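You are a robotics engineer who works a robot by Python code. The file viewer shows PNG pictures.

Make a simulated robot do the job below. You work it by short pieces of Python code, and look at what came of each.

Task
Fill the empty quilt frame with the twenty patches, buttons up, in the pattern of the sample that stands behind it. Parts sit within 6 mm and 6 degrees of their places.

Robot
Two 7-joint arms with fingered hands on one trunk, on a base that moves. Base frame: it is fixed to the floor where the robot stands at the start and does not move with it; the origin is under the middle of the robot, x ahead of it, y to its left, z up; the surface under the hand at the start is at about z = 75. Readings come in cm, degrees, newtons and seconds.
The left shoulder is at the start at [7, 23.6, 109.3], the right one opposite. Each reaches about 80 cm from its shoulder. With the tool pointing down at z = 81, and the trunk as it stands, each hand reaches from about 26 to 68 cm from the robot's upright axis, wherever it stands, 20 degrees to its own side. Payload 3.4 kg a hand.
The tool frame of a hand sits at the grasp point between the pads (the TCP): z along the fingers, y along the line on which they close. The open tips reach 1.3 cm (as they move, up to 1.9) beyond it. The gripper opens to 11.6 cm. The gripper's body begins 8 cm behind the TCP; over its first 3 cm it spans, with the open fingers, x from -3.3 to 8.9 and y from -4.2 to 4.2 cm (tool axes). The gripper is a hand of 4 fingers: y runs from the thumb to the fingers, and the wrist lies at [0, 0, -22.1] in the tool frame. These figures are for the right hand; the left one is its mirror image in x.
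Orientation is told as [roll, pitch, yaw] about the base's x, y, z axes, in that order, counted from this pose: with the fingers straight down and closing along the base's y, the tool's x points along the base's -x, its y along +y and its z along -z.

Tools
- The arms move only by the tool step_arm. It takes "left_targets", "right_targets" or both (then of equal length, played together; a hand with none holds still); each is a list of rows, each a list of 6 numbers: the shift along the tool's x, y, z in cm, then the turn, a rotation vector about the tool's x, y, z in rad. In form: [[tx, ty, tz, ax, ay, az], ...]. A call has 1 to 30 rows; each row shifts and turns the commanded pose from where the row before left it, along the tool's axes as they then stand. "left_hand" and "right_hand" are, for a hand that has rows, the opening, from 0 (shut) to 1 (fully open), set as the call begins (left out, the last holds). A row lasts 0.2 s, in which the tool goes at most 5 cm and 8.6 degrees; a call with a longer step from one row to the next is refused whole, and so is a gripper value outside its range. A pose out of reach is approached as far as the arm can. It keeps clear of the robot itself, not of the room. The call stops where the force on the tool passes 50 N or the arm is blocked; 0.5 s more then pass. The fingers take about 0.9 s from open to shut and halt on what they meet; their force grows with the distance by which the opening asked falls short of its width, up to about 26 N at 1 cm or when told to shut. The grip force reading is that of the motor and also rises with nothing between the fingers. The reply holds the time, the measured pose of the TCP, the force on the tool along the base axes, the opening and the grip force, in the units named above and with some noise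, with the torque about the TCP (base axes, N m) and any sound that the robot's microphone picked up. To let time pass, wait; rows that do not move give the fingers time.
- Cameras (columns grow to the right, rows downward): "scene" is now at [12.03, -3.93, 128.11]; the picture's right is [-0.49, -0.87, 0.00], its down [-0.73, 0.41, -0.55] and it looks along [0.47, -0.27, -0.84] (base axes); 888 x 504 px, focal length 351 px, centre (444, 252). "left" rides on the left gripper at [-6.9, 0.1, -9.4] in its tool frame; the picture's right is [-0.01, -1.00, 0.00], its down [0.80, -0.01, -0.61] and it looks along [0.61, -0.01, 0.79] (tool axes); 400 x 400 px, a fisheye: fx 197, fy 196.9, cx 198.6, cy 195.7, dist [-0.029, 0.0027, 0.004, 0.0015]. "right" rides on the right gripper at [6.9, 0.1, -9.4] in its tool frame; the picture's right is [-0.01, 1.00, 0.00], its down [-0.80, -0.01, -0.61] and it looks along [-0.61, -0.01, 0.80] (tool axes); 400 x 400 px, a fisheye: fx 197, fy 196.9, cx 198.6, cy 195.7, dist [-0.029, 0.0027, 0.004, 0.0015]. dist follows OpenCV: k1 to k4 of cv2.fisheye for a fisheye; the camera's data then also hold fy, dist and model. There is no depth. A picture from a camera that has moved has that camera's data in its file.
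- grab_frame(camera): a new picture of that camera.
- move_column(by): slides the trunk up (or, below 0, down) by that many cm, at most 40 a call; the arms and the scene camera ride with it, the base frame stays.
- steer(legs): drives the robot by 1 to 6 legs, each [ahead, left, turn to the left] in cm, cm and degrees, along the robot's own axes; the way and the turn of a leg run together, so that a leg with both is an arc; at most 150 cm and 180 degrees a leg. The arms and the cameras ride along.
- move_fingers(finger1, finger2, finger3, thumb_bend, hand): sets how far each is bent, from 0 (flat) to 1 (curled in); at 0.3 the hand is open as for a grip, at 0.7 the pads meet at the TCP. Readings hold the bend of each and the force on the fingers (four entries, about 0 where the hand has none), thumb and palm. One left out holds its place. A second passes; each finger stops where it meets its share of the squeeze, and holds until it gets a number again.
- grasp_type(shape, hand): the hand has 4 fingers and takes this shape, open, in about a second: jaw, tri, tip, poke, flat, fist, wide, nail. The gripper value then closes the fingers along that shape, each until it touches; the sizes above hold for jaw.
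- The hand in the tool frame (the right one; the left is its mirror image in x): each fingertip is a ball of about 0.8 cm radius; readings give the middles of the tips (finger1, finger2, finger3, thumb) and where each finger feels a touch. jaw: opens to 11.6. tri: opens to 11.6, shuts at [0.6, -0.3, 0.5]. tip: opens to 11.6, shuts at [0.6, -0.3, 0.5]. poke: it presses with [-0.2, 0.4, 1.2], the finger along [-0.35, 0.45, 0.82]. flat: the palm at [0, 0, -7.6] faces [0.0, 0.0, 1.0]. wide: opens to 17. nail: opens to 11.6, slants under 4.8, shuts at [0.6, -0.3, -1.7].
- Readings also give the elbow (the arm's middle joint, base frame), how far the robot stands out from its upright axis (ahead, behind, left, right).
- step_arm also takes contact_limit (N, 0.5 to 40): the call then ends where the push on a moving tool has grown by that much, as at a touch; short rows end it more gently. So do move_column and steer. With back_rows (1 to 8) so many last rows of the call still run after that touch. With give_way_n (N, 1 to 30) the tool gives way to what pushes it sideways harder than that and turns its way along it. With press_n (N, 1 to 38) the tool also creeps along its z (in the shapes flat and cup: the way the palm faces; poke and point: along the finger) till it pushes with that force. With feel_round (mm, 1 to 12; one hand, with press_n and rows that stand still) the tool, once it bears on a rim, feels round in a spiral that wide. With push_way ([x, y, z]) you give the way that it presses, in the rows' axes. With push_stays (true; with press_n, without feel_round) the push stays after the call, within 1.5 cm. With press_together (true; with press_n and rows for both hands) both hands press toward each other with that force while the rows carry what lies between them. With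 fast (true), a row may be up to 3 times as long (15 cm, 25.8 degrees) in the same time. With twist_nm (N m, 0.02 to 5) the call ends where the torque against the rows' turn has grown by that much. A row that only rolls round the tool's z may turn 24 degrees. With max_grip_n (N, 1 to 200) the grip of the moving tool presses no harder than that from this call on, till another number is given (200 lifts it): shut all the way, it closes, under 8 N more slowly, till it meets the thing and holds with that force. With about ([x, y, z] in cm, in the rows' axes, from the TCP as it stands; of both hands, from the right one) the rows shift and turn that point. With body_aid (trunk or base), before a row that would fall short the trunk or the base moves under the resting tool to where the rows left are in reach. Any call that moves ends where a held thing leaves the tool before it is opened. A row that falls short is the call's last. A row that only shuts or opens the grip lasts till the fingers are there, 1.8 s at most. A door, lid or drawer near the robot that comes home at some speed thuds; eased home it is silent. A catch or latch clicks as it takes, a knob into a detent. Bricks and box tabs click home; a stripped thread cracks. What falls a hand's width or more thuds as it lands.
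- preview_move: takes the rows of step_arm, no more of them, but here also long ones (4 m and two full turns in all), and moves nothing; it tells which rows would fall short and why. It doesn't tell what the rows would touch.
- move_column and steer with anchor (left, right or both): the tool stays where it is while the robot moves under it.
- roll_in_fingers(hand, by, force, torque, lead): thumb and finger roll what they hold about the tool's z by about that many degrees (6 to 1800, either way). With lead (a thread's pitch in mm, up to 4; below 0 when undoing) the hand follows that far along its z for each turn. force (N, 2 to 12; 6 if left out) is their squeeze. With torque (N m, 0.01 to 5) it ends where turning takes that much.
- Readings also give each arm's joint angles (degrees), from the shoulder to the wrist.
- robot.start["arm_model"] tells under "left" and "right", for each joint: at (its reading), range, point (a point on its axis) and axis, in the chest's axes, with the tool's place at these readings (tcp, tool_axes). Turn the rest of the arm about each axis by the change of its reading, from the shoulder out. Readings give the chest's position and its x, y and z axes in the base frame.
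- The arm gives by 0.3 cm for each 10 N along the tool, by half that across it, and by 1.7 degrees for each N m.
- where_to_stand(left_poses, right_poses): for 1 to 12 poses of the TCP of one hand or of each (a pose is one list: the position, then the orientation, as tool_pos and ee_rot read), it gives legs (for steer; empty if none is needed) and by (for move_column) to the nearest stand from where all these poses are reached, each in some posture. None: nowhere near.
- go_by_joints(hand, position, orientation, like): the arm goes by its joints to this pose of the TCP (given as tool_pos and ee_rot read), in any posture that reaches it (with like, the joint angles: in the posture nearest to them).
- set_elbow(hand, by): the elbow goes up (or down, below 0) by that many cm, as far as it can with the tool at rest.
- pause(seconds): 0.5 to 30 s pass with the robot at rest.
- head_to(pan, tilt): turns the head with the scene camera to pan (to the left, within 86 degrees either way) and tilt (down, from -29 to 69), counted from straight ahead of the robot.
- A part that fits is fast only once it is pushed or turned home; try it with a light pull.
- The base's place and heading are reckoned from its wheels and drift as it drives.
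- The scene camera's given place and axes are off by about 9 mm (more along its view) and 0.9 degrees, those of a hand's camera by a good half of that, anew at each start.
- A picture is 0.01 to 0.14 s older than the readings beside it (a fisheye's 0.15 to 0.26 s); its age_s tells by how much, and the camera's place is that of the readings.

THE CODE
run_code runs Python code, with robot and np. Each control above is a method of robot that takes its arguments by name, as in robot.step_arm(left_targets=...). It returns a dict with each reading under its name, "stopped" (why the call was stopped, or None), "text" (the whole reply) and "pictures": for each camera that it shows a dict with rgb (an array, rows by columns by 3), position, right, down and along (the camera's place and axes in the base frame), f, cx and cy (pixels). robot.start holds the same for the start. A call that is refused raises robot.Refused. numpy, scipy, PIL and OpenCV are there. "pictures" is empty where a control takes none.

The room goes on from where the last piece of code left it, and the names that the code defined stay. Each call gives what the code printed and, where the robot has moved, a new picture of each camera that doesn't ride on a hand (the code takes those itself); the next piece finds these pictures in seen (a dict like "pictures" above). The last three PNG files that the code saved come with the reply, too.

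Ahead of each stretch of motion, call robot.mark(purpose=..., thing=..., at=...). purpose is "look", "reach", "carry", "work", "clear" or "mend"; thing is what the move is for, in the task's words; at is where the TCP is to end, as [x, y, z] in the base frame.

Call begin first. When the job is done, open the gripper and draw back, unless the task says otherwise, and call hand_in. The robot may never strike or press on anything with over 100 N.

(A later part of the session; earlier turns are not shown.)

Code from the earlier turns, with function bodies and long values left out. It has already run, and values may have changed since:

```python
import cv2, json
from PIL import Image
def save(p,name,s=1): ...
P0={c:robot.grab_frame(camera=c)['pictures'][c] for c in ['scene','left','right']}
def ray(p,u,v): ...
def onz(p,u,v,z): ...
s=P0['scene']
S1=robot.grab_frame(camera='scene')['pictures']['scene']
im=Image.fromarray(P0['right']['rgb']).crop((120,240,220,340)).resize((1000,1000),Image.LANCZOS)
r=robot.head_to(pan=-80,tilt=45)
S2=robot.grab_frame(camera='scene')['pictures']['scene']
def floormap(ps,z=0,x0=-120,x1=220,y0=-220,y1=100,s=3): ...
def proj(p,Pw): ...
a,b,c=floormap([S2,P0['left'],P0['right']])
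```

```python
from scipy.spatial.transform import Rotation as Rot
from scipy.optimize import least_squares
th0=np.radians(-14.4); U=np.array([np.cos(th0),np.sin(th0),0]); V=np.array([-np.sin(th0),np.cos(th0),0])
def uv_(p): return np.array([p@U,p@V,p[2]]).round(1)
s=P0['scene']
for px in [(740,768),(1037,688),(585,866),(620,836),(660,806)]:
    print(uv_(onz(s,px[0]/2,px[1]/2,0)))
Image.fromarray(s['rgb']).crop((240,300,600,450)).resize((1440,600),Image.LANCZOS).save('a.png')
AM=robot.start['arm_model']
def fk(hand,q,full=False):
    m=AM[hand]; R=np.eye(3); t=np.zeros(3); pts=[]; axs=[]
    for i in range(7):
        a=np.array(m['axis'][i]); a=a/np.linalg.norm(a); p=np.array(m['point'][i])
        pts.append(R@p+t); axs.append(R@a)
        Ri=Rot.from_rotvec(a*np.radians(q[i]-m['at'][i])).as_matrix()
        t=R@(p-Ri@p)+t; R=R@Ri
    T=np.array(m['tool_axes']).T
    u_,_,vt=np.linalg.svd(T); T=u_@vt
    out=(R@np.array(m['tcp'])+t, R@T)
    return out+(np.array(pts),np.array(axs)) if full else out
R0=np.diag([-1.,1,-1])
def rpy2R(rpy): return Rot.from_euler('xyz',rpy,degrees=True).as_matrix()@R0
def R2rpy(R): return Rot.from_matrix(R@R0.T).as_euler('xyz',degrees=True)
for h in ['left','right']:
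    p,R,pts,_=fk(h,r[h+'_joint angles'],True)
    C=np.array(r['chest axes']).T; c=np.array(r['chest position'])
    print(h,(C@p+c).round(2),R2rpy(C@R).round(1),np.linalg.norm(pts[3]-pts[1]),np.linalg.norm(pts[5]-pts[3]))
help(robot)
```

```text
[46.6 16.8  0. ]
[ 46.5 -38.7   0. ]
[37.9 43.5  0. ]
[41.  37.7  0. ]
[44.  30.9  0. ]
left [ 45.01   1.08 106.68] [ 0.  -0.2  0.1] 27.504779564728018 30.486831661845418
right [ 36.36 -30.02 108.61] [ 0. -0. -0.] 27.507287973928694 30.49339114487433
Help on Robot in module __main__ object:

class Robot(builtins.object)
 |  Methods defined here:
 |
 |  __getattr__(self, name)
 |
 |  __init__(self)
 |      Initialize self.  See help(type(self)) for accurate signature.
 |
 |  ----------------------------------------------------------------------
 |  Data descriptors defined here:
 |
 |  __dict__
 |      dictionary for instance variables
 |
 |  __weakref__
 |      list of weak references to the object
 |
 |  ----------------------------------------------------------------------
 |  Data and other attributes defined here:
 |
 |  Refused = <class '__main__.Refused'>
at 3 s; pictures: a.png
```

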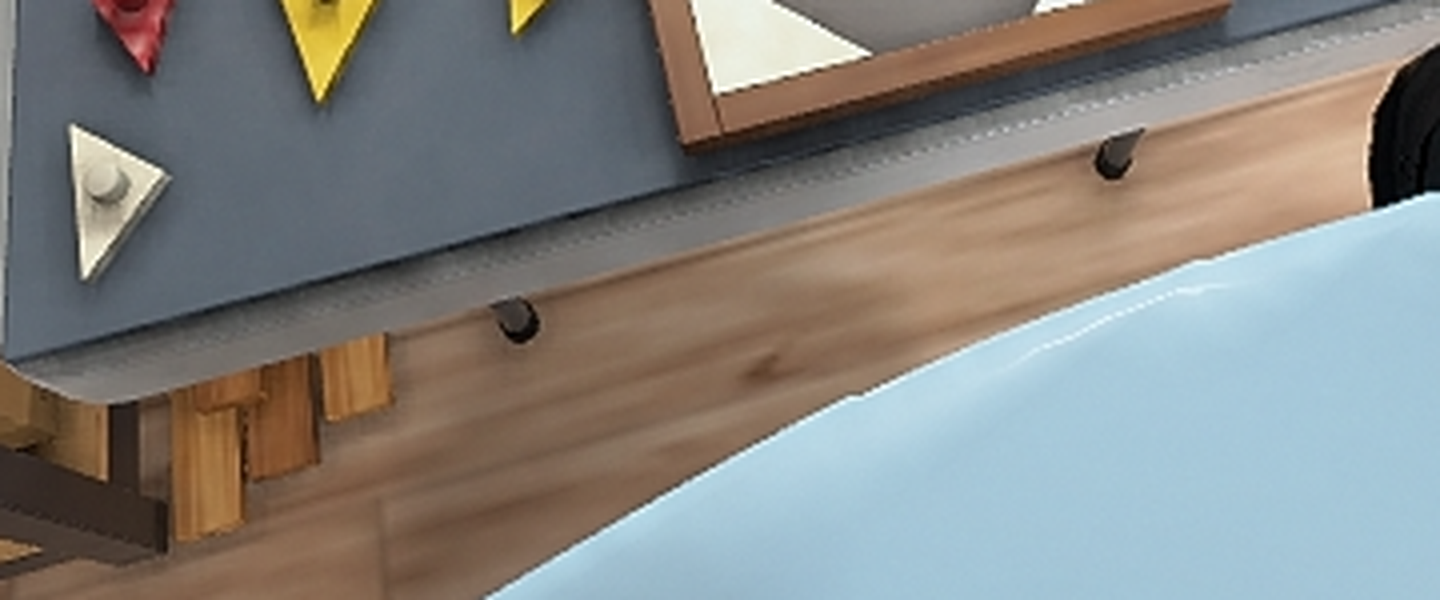

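```python
def brief(r,hands=('left','right')):
    print('t',r['t'],'stopped',r['stopped'],'base',r['robot x, y, heading'],'chest',r['chest position'])
    for h in hands:
        print(h,r[h+'_tool_pos'],r[h+'_ee_rot'],'F',r[h+'_ft_force'],'gap',r[h+'_finger_gap'],'gf',r[h+'_gripper_force'],'q',r[h+'_joint angles'])
robot.mark(purpose='look',thing='sample',at=[21,-87,106.6])
r=robot.head_to(pan=0,tilt=45)
r=robot.steer(legs=[[-12,-79,-14.2]])
print(r['text'])
S3=robot.grab_frame(camera='scene')['pictures']['scene']
save(S3,'scene.png',2)
```

```text
t: 9.9
left_tool_pos: [22.54, -85.42, 106.54]
left_ee_rot: [0.2, -0.1, -14.0]
left_ft_force: [-0.4, -0.4, -0.3]
left_ft_torque: [0.0, -0.03, 0.01]
left_finger_gap: 11.62
left_gripper_force: 0.0
left_shape: jaw
left_bend: [0.3, 0.3, 0.3, 0.3]
left_finger forces: [0.0, 0.0, 0.0, 0.0, 0.0, 0.0]
left_fingertips: [[-1.95, 6.58, 0.51], [1.84, 6.59, 0.47], [1.91, -6.67, 0.39], [-1.89, -6.59, 0.45]]
left_joint angles: [103.3, 11.4, -71.3, 78.7, -80.7, 113.1, -18.7]
left_elbow: [17.37, -57.77, 116.57]
right_tool_pos: [6.76, -113.47, 108.43]
right_ee_rot: [0.2, 0.1, -14.1]
right_ft_force: [0.4, 0.7, -0.2]
right_ft_torque: [0.0, 0.03, 0.03]
right_finger_gap: 11.58
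right_gripper_force: 0.1
right_shape: jaw
right_bend: [0.3, 0.3, 0.3, 0.3]
right_finger forces: [0.1, 0.0, 0.1, 0.0, 0.0, 0.0]
right_fingertips: [[1.88, 6.59, 0.46], [-1.87, 6.64, 0.53], [-1.88, -6.6, 0.44], [1.84, -6.53, 0.52]]
right_joint angles: [2.3, 132.6, 19.2, 112.4, -42.9, 90.0, 119.1]
right_elbow: [-23.18, -119.05, 128.64]
trunk travel left (down, up): [-60.0, 34.0]
robot x, y, heading: [-21.46, -75.34, -14.2]
stands out: [54.8, 26.3, 33.3, 51.0]
chest position: [-21.42, -75.47, 109.29]
chest axes: [[0.9699, -0.2436, -0.0023], [0.2436, 0.9699, 0.0015], [0.0018, -0.002, 1.0]]
head pan, tilt: [-0.1, 45.0]
at 10 s; pictures: scene, scene.png
```

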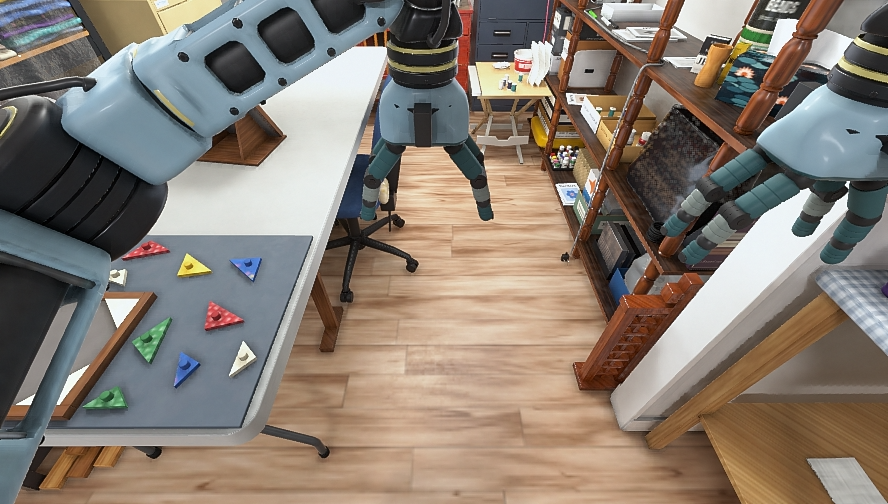

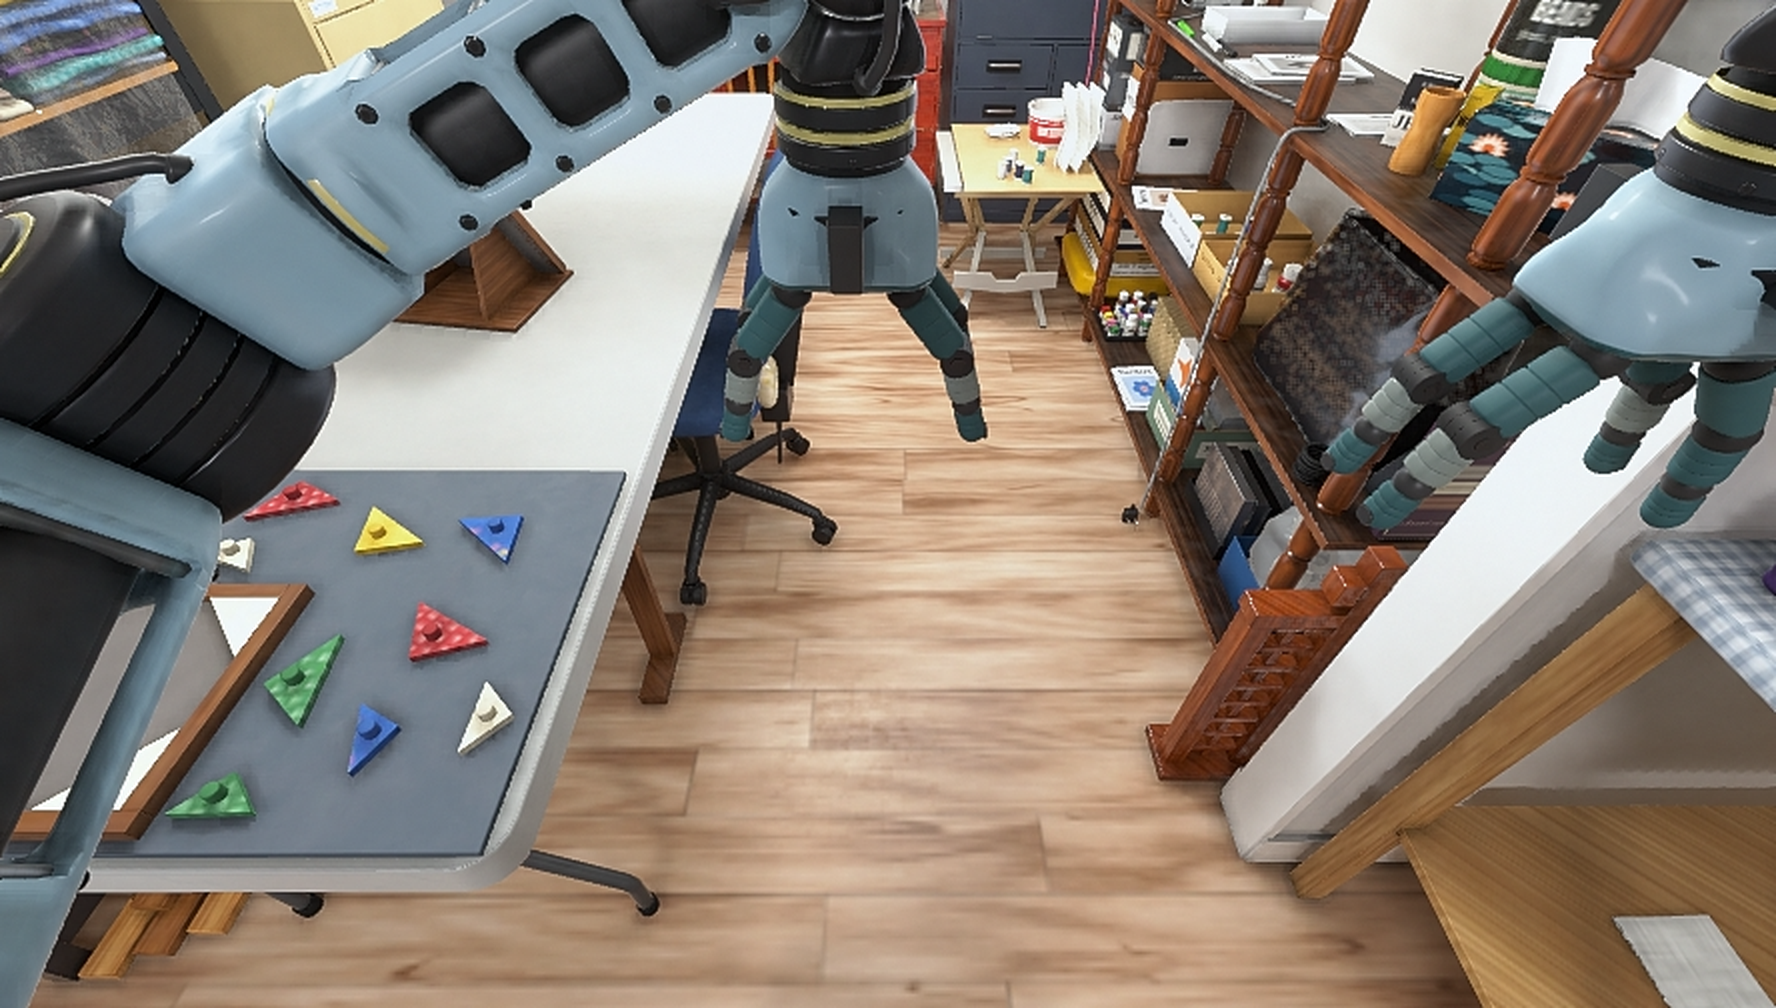

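```python
for n,(u,v,z) in dict(caster1=(693,603,0),caster2=(823,545,0),caster3=(797,453,0),hub=(712,490,10),foot=(667,703,0),leg=(648,915,0),wood1=(1147,740,0),wood2=(1160,780,0),wall1=(1222,805,0),wall2=(1245,862,0),ironleg=(1300,897,0),pole=(1130,523,0),shelf=(1148,518,0),shelf0=(1220,645,8),tabR1=(660,450,75),tabR2=(530,850,75),tabN=(300,885,74),standR=(516,331,75.5),standFR=(573,271,76),standL=(395,320,76),mat1=(626,472,75.3),mat2=(483,853,75.3)).items():
    print(n,uv_(onz(S3,u/2,v/2,z)))
print(uv_(np.array([-21.46,-75.34,0])))
Image.fromarray(S3['rgb']).crop((300,40,460,320)).resize((640,1120),Image.LANCZOS).save('a.png')
```

```text
caster1 [109.1 -33.1   0. ]
caster2 [126.9 -61.6   0. ]
caster3 [161.4 -51.9   0. ]
hub [136.  -34.4  10. ]
foot [ 84.  -32.8   0. ]
leg [ 45.5 -38.4   0. ]
wood1 [  76.3 -128.5    0. ]
wood2 [  68.4 -128.9    0. ]
wall1 [  63.8 -138.9    0. ]
wall2 [  54.1 -139.7    0. ]
ironleg [  48.6 -147.     0. ]
pole [ 134.6 -139.     0. ]
shelf [ 136.3 -144.     0. ]
shelf0 [  92.9 -145.5    8. ]
tabR1 [ 75.7 -50.7  75. ]
tabR2 [ 30.5 -51.7  75. ]
tabN [ 28.4 -35.3  74. ]
standR [101.3 -24.   75.5]
standFR [118.6 -26.9  76. ]
standL [103.5  -5.6  76. ]
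mat1 [ 71.5 -47.9  75.3]
mat2 [ 30.2 -48.4  75.3]
[ -2.  -78.3   0. ]
at 10 s; pictures: a.png
```

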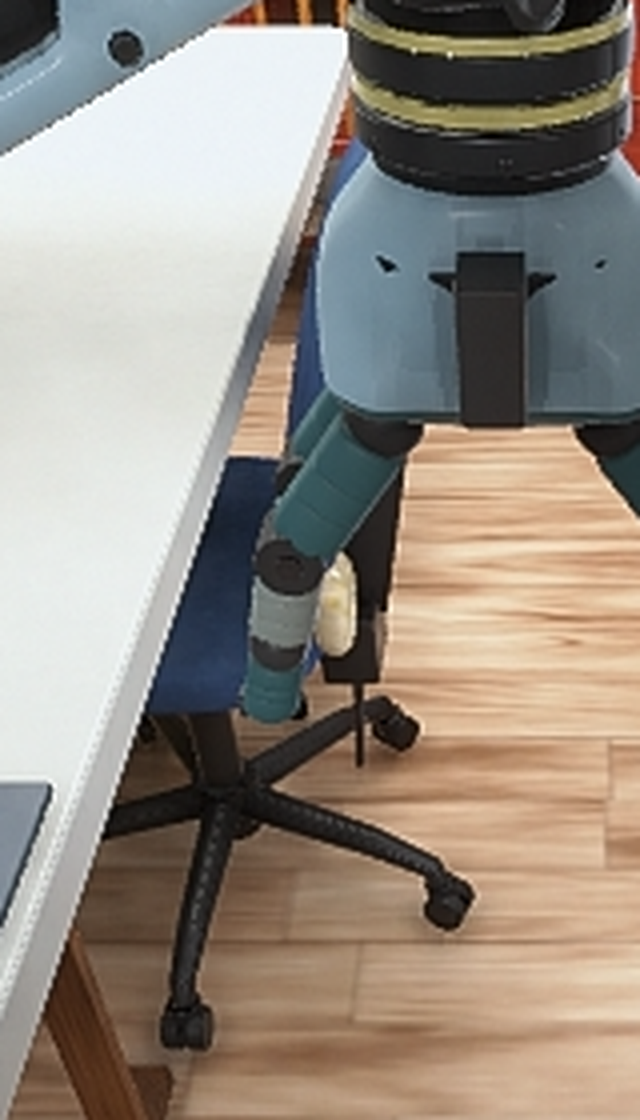

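```python
from scipy.spatial.transform import Slerp
from scipy.interpolate import CubicSpline
ST={'r':r}
def pose(h,r=None):
    r=r or ST['r']; return np.array(r[h+'_tool_pos'],float), rpy2R(r[h+'_ee_rot'])
def rows_from(poses):
    rows=[]
    for (p0,Ra),(p1,Rb) in zip(poses[:-1],poses[1:]):
        rows.append([float(x) for x in np.r_[Ra.T@(p1-p0),Rot.from_matrix(Ra.T@Rb).as_rotvec()]])
    return rows
def line(p0,Ra,p1,Rb,vmax=4.0,wmax=7.0,nmin=1,ease=True):
    d=np.linalg.norm(p1-p0); rv=Rot.from_matrix(Ra.T@Rb).as_rotvec(); a=np.degrees(np.linalg.norm(rv))
    k=1.3 if ease else 1
    n=max(nmin,int(np.ceil(k*max(d/vmax,a/wmax))))
    t=np.linspace(0,1,n+1)
    if ease: t=0.5*t+0.5*(0.5-0.5*np.cos(np.pi*t))
    return [(p0+(p1-p0)*s,Ra@Rot.from_rotvec(rv*s).as_matrix()) for s in t]
def T2B(u,v,z): return u*U+v*V+np.array([0,0,z])
robot.mark(purpose='look',thing='sample',at=[float(x) for x in T2B(134.6,-27.2,96)])
r=ST['r']=robot.steer(legs=[[90,0,0]])
brief(r); print(uv_(np.array(r['chest position'])))
S4=robot.grab_frame(camera='scene')['pictures']['scene']
hdir=-0.82*U+0.57*V; hdir/=np.linalg.norm(hdir); up=np.array([0,0,1.]); a=np.radians(25)
xx=np.cos(a)*hdir+np.sin(a)*up; zz=np.sin(a)*hdir-np.cos(a)*up
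Rlook=np.stack([xx,np.cross(zz,xx),zz],1); plook=T2B(134.6,-27.2,96)
print(R2rpy(Rlook))
p0,Ra=pose('left')
rows=rows_from(line(p0,Ra,plook,Rlook))
print(len(rows),robot.preview_move(left_targets=rows)['text'])
```

```text
t 15.3 stopped None base [66.56, -96.0, -12.9] chest [67.28, -96.43, 109.37]
left [111.16, -105.33, 106.48] [0.1, 0.1, -12.8] F [-0.2, 0.2, 0.4] gap 11.62 gf 0.0 q [103.3, 11.5, -71.3, 78.9, -80.6, 113.2, -18.5]
right [96.0, -133.71, 108.47] [0.0, 0.2, -12.8] F [-0.3, 0.1, -0.1] gap 11.58 gf 0.0 q [2.5, 132.5, 19.2, 112.5, -42.9, 90.1, 119.2]
[ 89.1 -76.7 109.4]
[ 3.18055468e-15  2.50000000e+01 -4.92040118e+01]
16 every row is in reach
left fingertips at the last pose, as now bent (base frame): [[129.4, -56.5, 94.9], [127.2, -53.9, 96.5], [117.2, -62.5, 96.5], [119.4, -65.1, 94.9]]
at 15 s; pictures: scene
```

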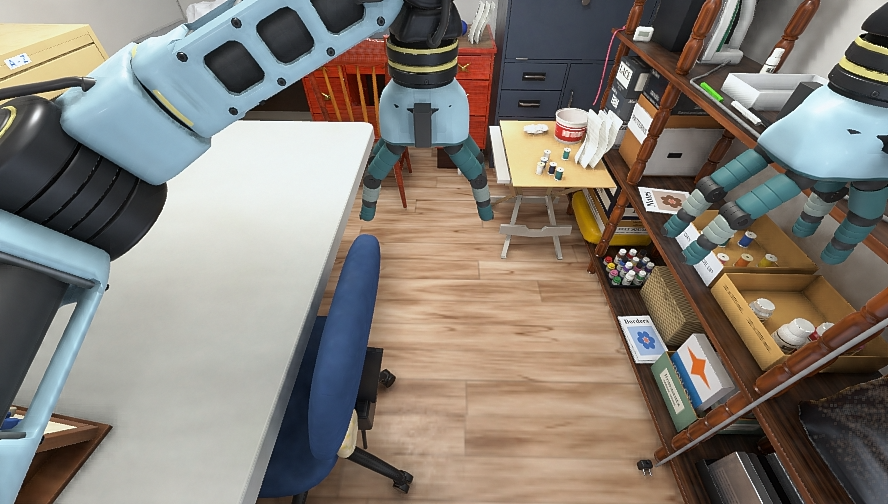

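```python
print(uv_(onz(S4,112,426,76)))
for z in [80,85,90,95]:
    print(z,uv_(onz(S4,368,240,z)),uv_(onz(S4,350,320,z)),uv_(onz(S4,325,450,z)),uv_(onz(S1,540,191,z)))
print(uv_(onz(S4,300,360,75)))
Image.fromarray(S4['rgb']).crop((0,380,140,504)).resize((1120,992),Image.LANCZOS).save('a.png')
```

```text
[119.7 -27.7  76. ]
80 [155.5 -59.1  80. ] [136.  -59.6  80. ] [116.3 -60.6  80. ] [166. -66.  80.]
85 [150.3 -60.8  85. ] [132.7 -61.3  85. ] [115.  -62.2  85. ] [151.7 -59.7  85. ]
90 [145.  -62.6  90. ] [129.4 -62.9  90. ] [113.7 -63.8  90. ] [137.4 -53.5  90. ]
95 [139.7 -64.3  95. ] [126.1 -64.6  95. ] [112.4 -65.4  95. ] [123.1 -47.2  95. ]
[131.1 -51.2  75. ]
at 15 s; pictures: a.png
```

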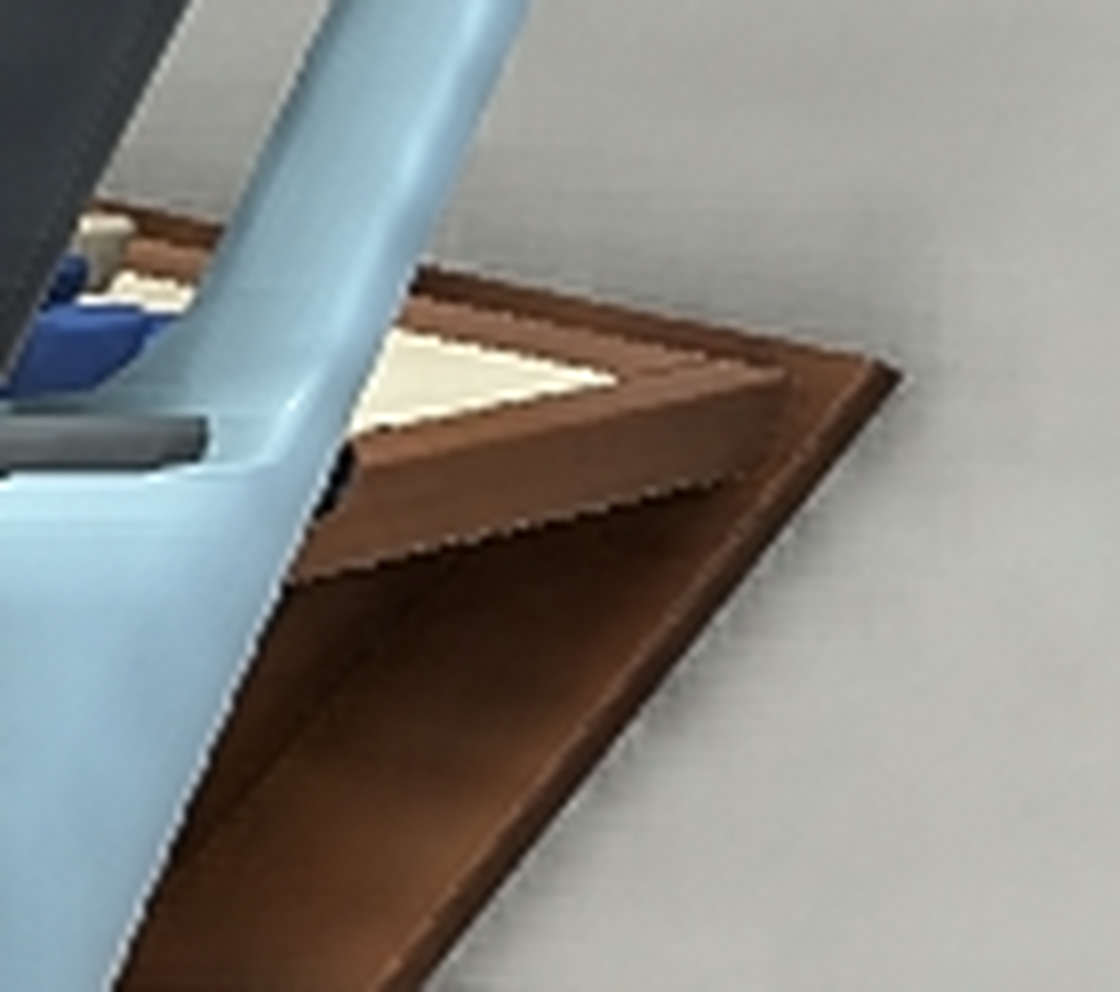

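```python
robot.mark(purpose='look',thing='sample',at=[float(x) for x in plook])
r=ST['r']=robot.step_arm(left_targets=rows)
brief(r,['left']); print(r['pictures'].keys())
import time
def grab(c,n=1):
    ps=[robot.grab_frame(camera=c)['pictures'][c] for _ in range(n)]
    p=dict(ps[-1]); p['rgb']=np.clip(np.mean([q['rgb'].astype(np.float32) for q in ps],0)+0.5,0,255).astype(np.uint8)
    return p
time.sleep(0.4)
L1=grab('left',3); save(L1,'left.png',3)
```

```text
t 19.1 stopped None base [66.53, -95.99, -12.9] chest [67.08, -96.18, 109.58]
left [123.66, -59.54, 96.26] [0.0, 24.8, -49.1] F [0.3, 0.5, -0.4] gap 11.62 gf 0.0 q [114.8, 53.8, -117.6, 65.2, -86.4, 111.1, -120.8]
dict_keys([])
at 19 s; pictures: scene, left.png
```

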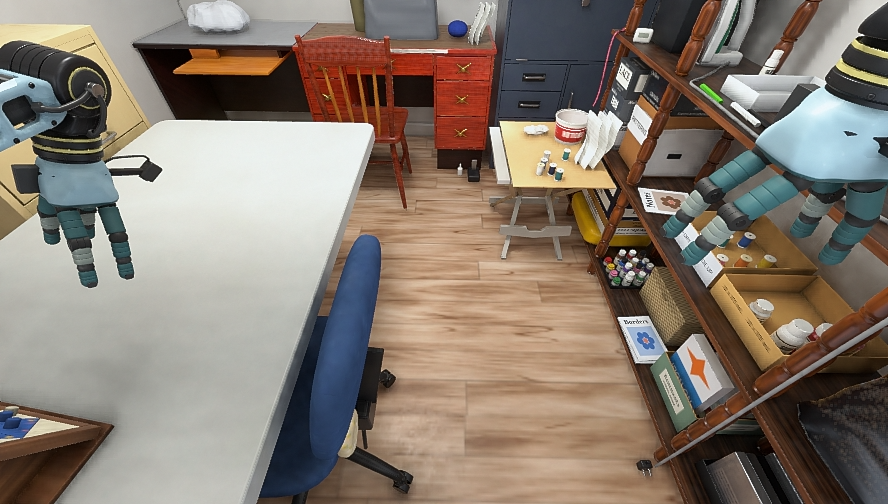

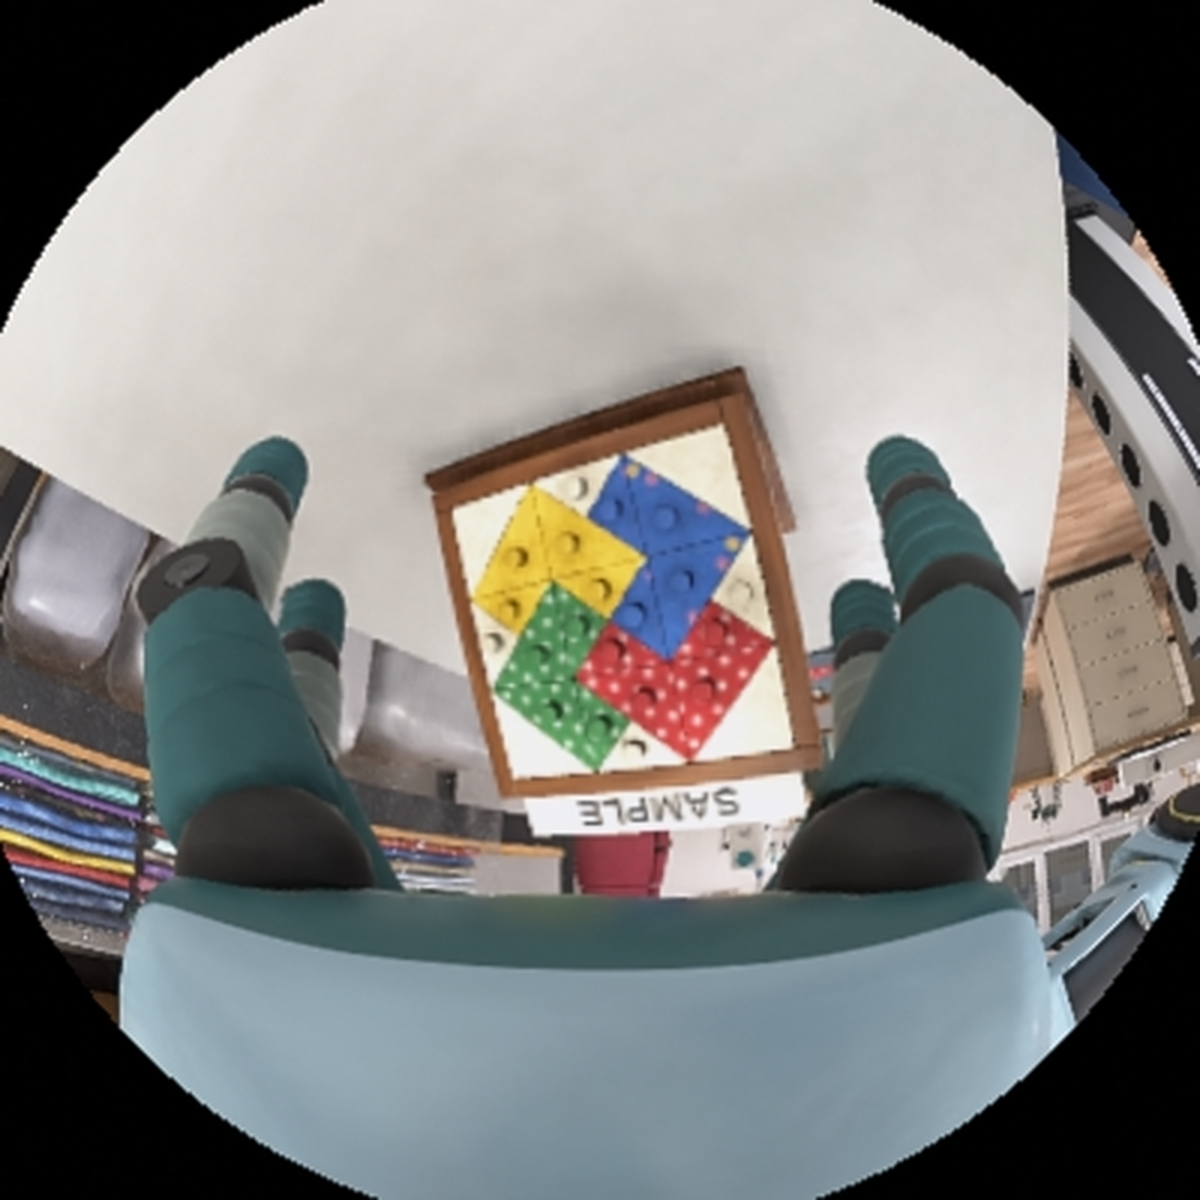

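```python
L1=grab('left',8)
cs=np.array([(793,748),(513,778),(452,508),(722,424)])/3.-0.33
rays=np.array([ray(L1,*c) for c in cs])
# virtual pinhole
ax=rays.mean(0); ax/=np.linalg.norm(ax); e1=np.cross(ax,[0,0,1]); e1/=np.linalg.norm(e1); e2=np.cross(ax,e1)
q=np.stack([rays@e1/(rays@ax),rays@e2/(rays@ax)],1).astype(np.float32)
H=cv2.getPerspectiveTransform(np.float32([(150,200),(1050,200),(1050,1100),(150,1100)]),q)
X,Y=np.meshgrid(np.arange(1200),np.arange(1200)); w=np.stack([X,Y,np.ones_like(X)],-1)@H.T
d=w[...,0:1]/w[...,2:3]*e1+w[...,1:2]/w[...,2:3]*e2+ax
uv,ok=proj(L1,L1['position']+d)
im=cv2.remap(L1['rgb'],uv[...,0].astype(np.float32),uv[...,1].astype(np.float32),cv2.INTER_CUBIC)
Image.fromarray(im).save('sample.png')
# size of the square
def res(x):
    Rm=Rot.from_rotvec(x[:3]).as_matrix(); P=np.array([(-1,1,0),(1,1,0),(1,-1,0),(-1,-1,0)])*9.6@Rm.T+x[3:6]
    return (proj(L1,P)[0]-cs).ravel()
n0=0.9*U+0.4*up; n0/=np.linalg.norm(n0)
sol=least_squares(res,np.r_[Rot.from_matrix(np.stack([V,np.cross(n0,V),n0],1)).as_rotvec(),T2B(117,-15,88)])
print(sol.fun.round(2),uv_(sol.x[3:]),Rot.from_rotvec(sol.x[:3]).as_matrix().round(2))
```

```text
[-0.12 -0.02 -0.08 -0.12 -0.03  0.34  0.22 -0.19] [115.6 -14.9  86.9] [[ 0.39 -0.46  0.8 ]
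 [ 0.92  0.19 -0.34]
 [ 0.01  0.87  0.49]]
at 19 s; pictures: sample.png
```

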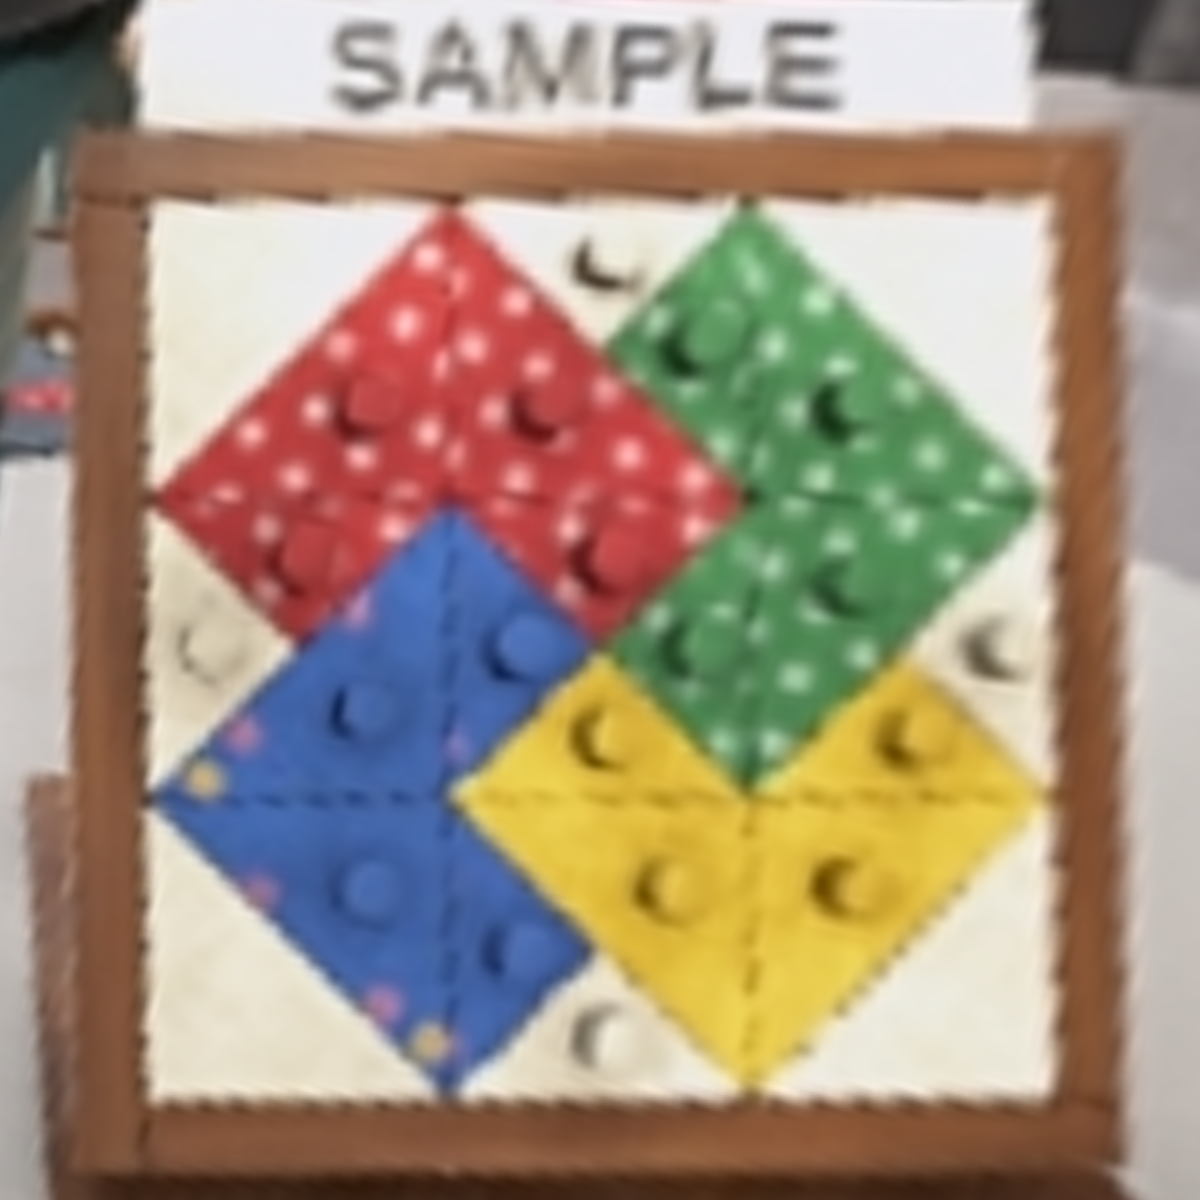

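```python
def topview(p,z,u0,u1,v0,v1,s,grid=10):
    us=u1-(np.arange(int((u1-u0)*s))+0.5)/s; vs=v1-(np.arange(int((v1-v0)*s))+0.5)/s
    Uu,Vv=np.meshgrid(us,vs,indexing='ij')
    Pw=Uu[...,None]*U+Vv[...,None]*V+np.array([0,0,z])
    uv,ok=proj(p,Pw)
    im=cv2.remap(p['rgb'],uv[...,0].astype(np.float32),uv[...,1].astype(np.float32),cv2.INTER_CUBIC); im[~ok]=0
    im=np.ascontiguousarray(im)
    if grid:
        for x in np.arange(np.ceil(u0/grid)*grid,u1,grid):
            cv2.line(im,(0,int((u1-x)*s)),(25,int((u1-x)*s)),(0,255,255),1); cv2.putText(im,f'u{x:.0f}',(2,int((u1-x)*s)-2),0,0.5,(0,255,0),1)
        for y in np.arange(np.ceil(v0/grid)*grid,v1,grid):
            cv2.line(im,(int((v1-y)*s),0),(int((v1-y)*s),25),(0,255,255),1); cv2.putText(im,f'v{y:.0f}',(int((v1-y)*s)+2,14),0,0.5,(0,255,0),1)
    return im
Image.fromarray(topview(P0['scene'],76,25,75,-52,28,22)).save('a.png')
s=P0['scene']
print('post',uv_(onz(s,563/2,876/2,0)),uv_(onz(s,548/2,800/2,0)))
def tri_pt(ps,pxs):
    A=np.zeros((3,3)); b=np.zeros(3)
    for p,px in zip(ps,pxs):
        d=ray(p,*px); M=np.eye(3)-np.outer(d,d); A+=M; b+=M@p['position']
    return np.linalg.solve(A,b)
# shelf front edge, seen from the start and from the aisle
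for p,px in [(s,(0,340)),(s,(150,60)),(S1,(0,850)),(S1,(415,460)),(S1,(0,10)),(S1,(485,85)),(S3,(0,135)),(S3,(175,65))]:
    d=ray(p,px[0]/2,px[1]/2); print([uv_(p['position']+d*((v-p['position']@V)/(d@V))).tolist() for v in (30,35,40,45)])
Image.fromarray(s['rgb']).crop((0,0,300,504)).resize((750,1260),Image.LANCZOS).save('b.png')
```

```text
post [37.4 47.   0. ] [49.9 49.3  0. ]
[[43.9, 30.0, 106.8], [49.0, 35.0, 103.4], [54.1, 40.0, 99.9], [59.1, 45.0, 96.5]]
[[67.6, 30.0, 107.5], [76.5, 35.0, 104.1], [85.4, 40.0, 100.7], [94.3, 45.0, 97.4]]
[[36.3, 30.0, 109.2], [39.8, 35.0, 105.3], [43.3, 40.0, 101.4], [46.7, 45.0, 97.5]]
[[70.3, 30.0, 109.5], [79.4, 35.0, 105.7], [88.4, 40.0, 101.9], [97.5, 45.0, 98.0]]
[[53.3, 30.0, 136.7], [59.6, 35.0, 137.4], [65.9, 40.0, 138.1], [72.2, 45.0, 138.8]]
[[105.3, 30.0, 136.5], [120.2, 35.0, 137.1], [135.1, 40.0, 137.8], [150.0, 45.0, 138.4]]
[[103.6, 30.0, 101.1], [107.8, 35.0, 99.8], [112.1, 40.0, 98.5], [116.3, 45.0, 97.1]]
[[133.5, 30.0, 101.5], [139.1, 35.0, 100.2], [144.7, 40.0, 98.9], [150.4, 45.0, 97.6]]
at 19 s; pictures: a.png, b.png
```

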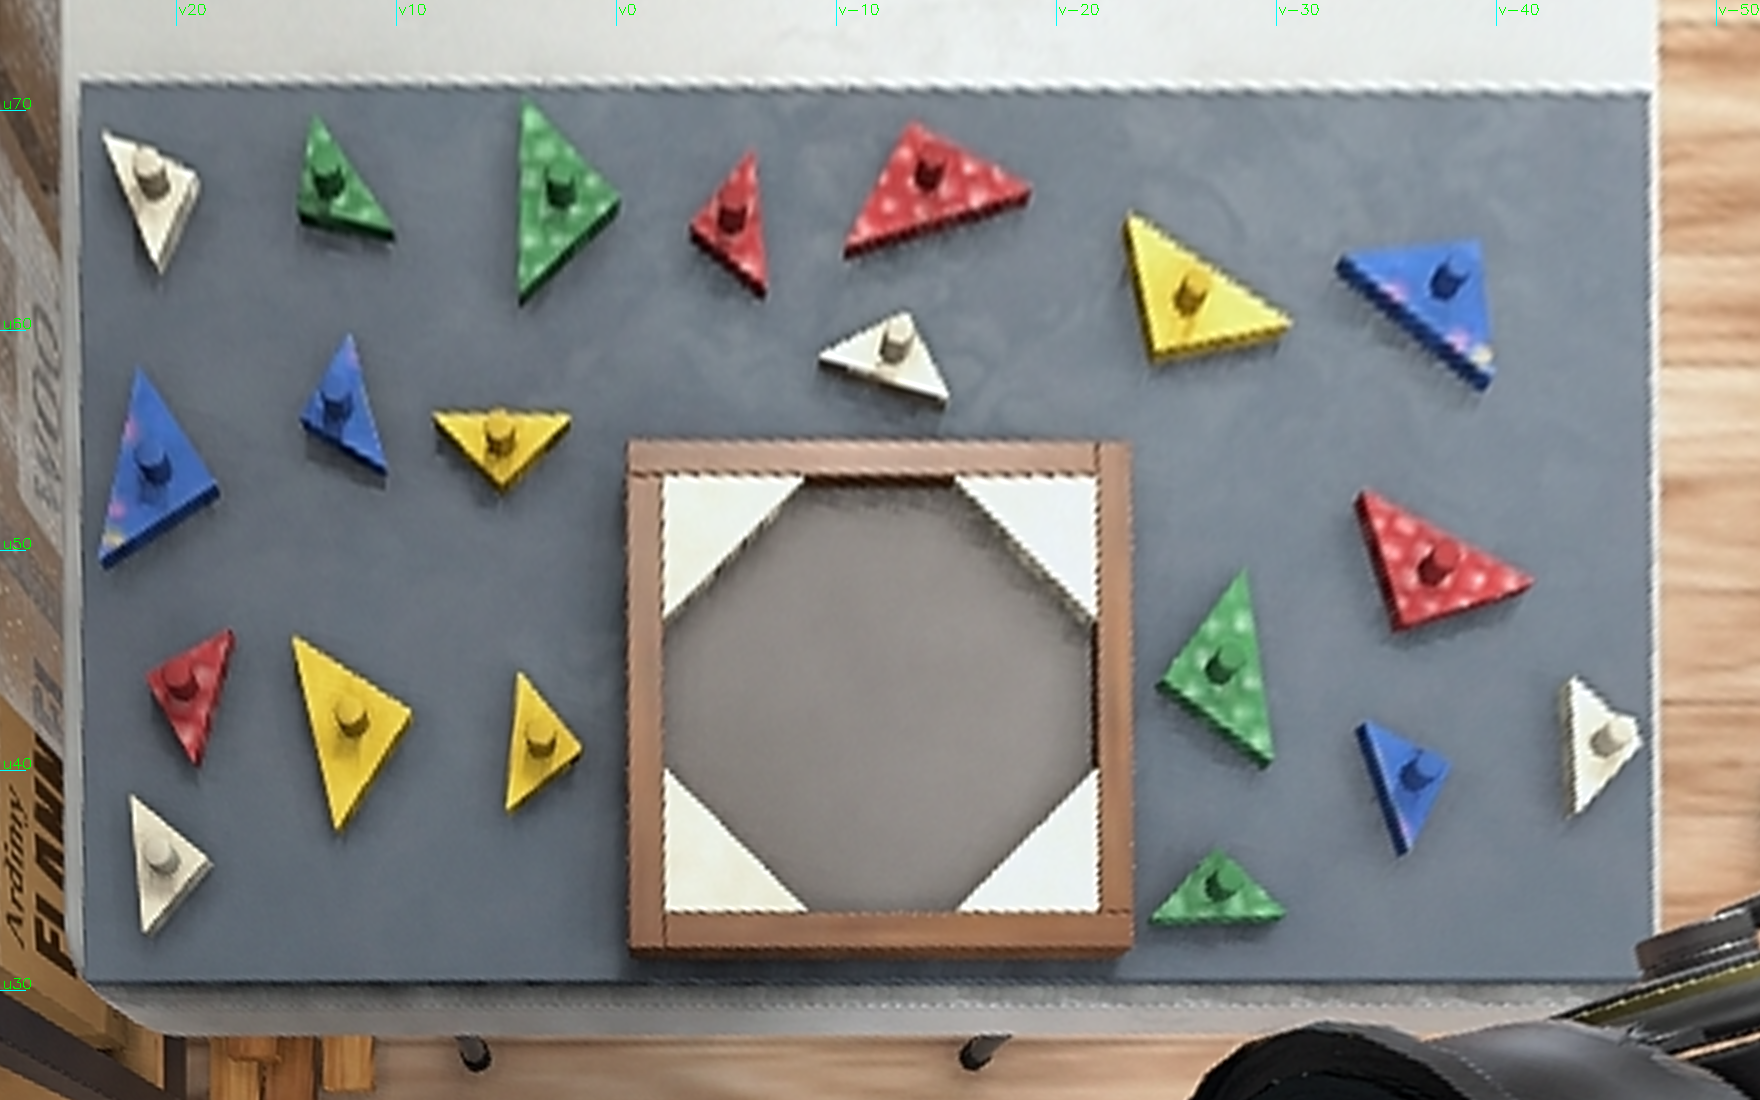

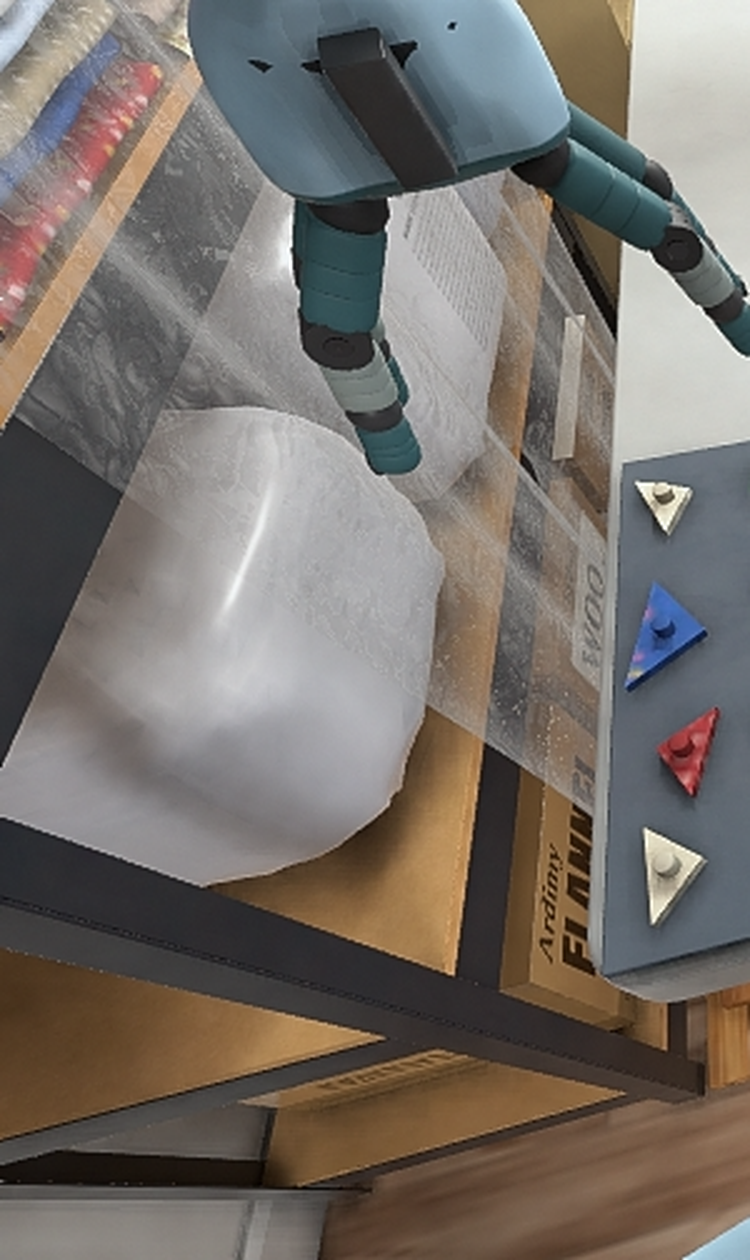

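```python
def basepose(r=None):
    r=r or ST['r']; x,y,hd=r['robot x, y, heading']; return np.array([x,y,0.]),np.radians(hd)
def Rz(a): return Rot.from_euler('z',a,degrees=True).as_matrix()
b,hd=basepose()
pt=b+Rz(np.degrees(hd))@np.array([46,19,102.]); Rt=rpy2R([0,0,np.degrees(hd)+10])
p0,Ra=pose('left')
rows=rows_from(line(p0,Ra,pt,Rt))
print(robot.preview_move(left_targets=rows)['text'])
robot.mark(purpose='clear',thing='sample',at=[float(x) for x in pt])
r=ST['r']=robot.step_arm(left_targets=rows); brief(r)
def leg_to(b,hd,tgt,hd1):
    dth=hd1-hd; d=Rz(-np.degrees(hd+dth/2))@(tgt-b)
    k=1 if abs(dth)<1e-6 else (dth/2)/np.sin(dth/2)
    return [float(d[0]*k),float(d[1]*k),float(np.degrees(dth))]
b,hd=basepose()
w1=T2B(-1,-78,0); w2=T2B(2,-45,0); w3=T2B(6,-11.5,0)
legs=[leg_to(b,hd,w1,th0),leg_to(w1,th0,w3,th0)]
print(legs)
robot.mark(purpose='reach',thing='patches and quilt frame',at=[float(x) for x in T2B(52,7.5,102)])
r=ST['r']=robot.steer(legs=legs); brief(r); print(uv_(basepose()[0]))
r=ST['r']=robot.head_to(pan=0,tilt=60)
S5=grab('scene',4); save(S5,'scene.png',2)
```

```text
every row is in reach
left fingertips at the last pose, as now bent (base frame): [[117.6, -81.4, 101.3], [113.8, -81.2, 101.3], [113.1, -94.4, 101.3], [116.9, -94.6, 101.3]]
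t 21.9 stopped None base [66.53, -95.99, -12.9] chest [67.03, -96.23, 109.28]
left [115.27, -88.0, 101.79] [0.0, 0.2, -3.1] F [-0.3, -0.5, 0.4] gap 11.62 gf 0.1 q [125.3, 45.1, -108.0, 100.4, -64.7, 93.7, -28.2]
right [95.96, -133.62, 108.58] [0.0, 0.1, -12.8] F [0.6, -0.4, -0.5] gap 11.58 gf 0.1 q [2.2, 132.7, 19.3, 112.3, -42.9, 90.0, 119.1]
[[-89.3270436940416, -0.4018649760385454, -1.5000000000000004], [7.0000000000000036, 66.5, 0.0]]
t 30.2 stopped None base [3.77, -15.36, -14.5] chest [4.18, -14.95, 109.26]
left [52.84, -8.15, 101.72] [0.1, 0.2, -4.8] F [0.9, 0.6, 0.5] gap 11.62 gf 0.1 q [125.3, 45.1, -108.0, 100.3, -64.7, 93.7, -28.2]
right [31.85, -53.16, 108.56] [0.1, 0.1, -14.7] F [0.4, 0.1, -0.5] gap 11.58 gf 0.0 q [2.2, 132.7, 19.3, 112.3, -42.9, 90.0, 119.1]
[  7.5 -13.9   0. ]
at 31 s; pictures: scene, scene.png
```

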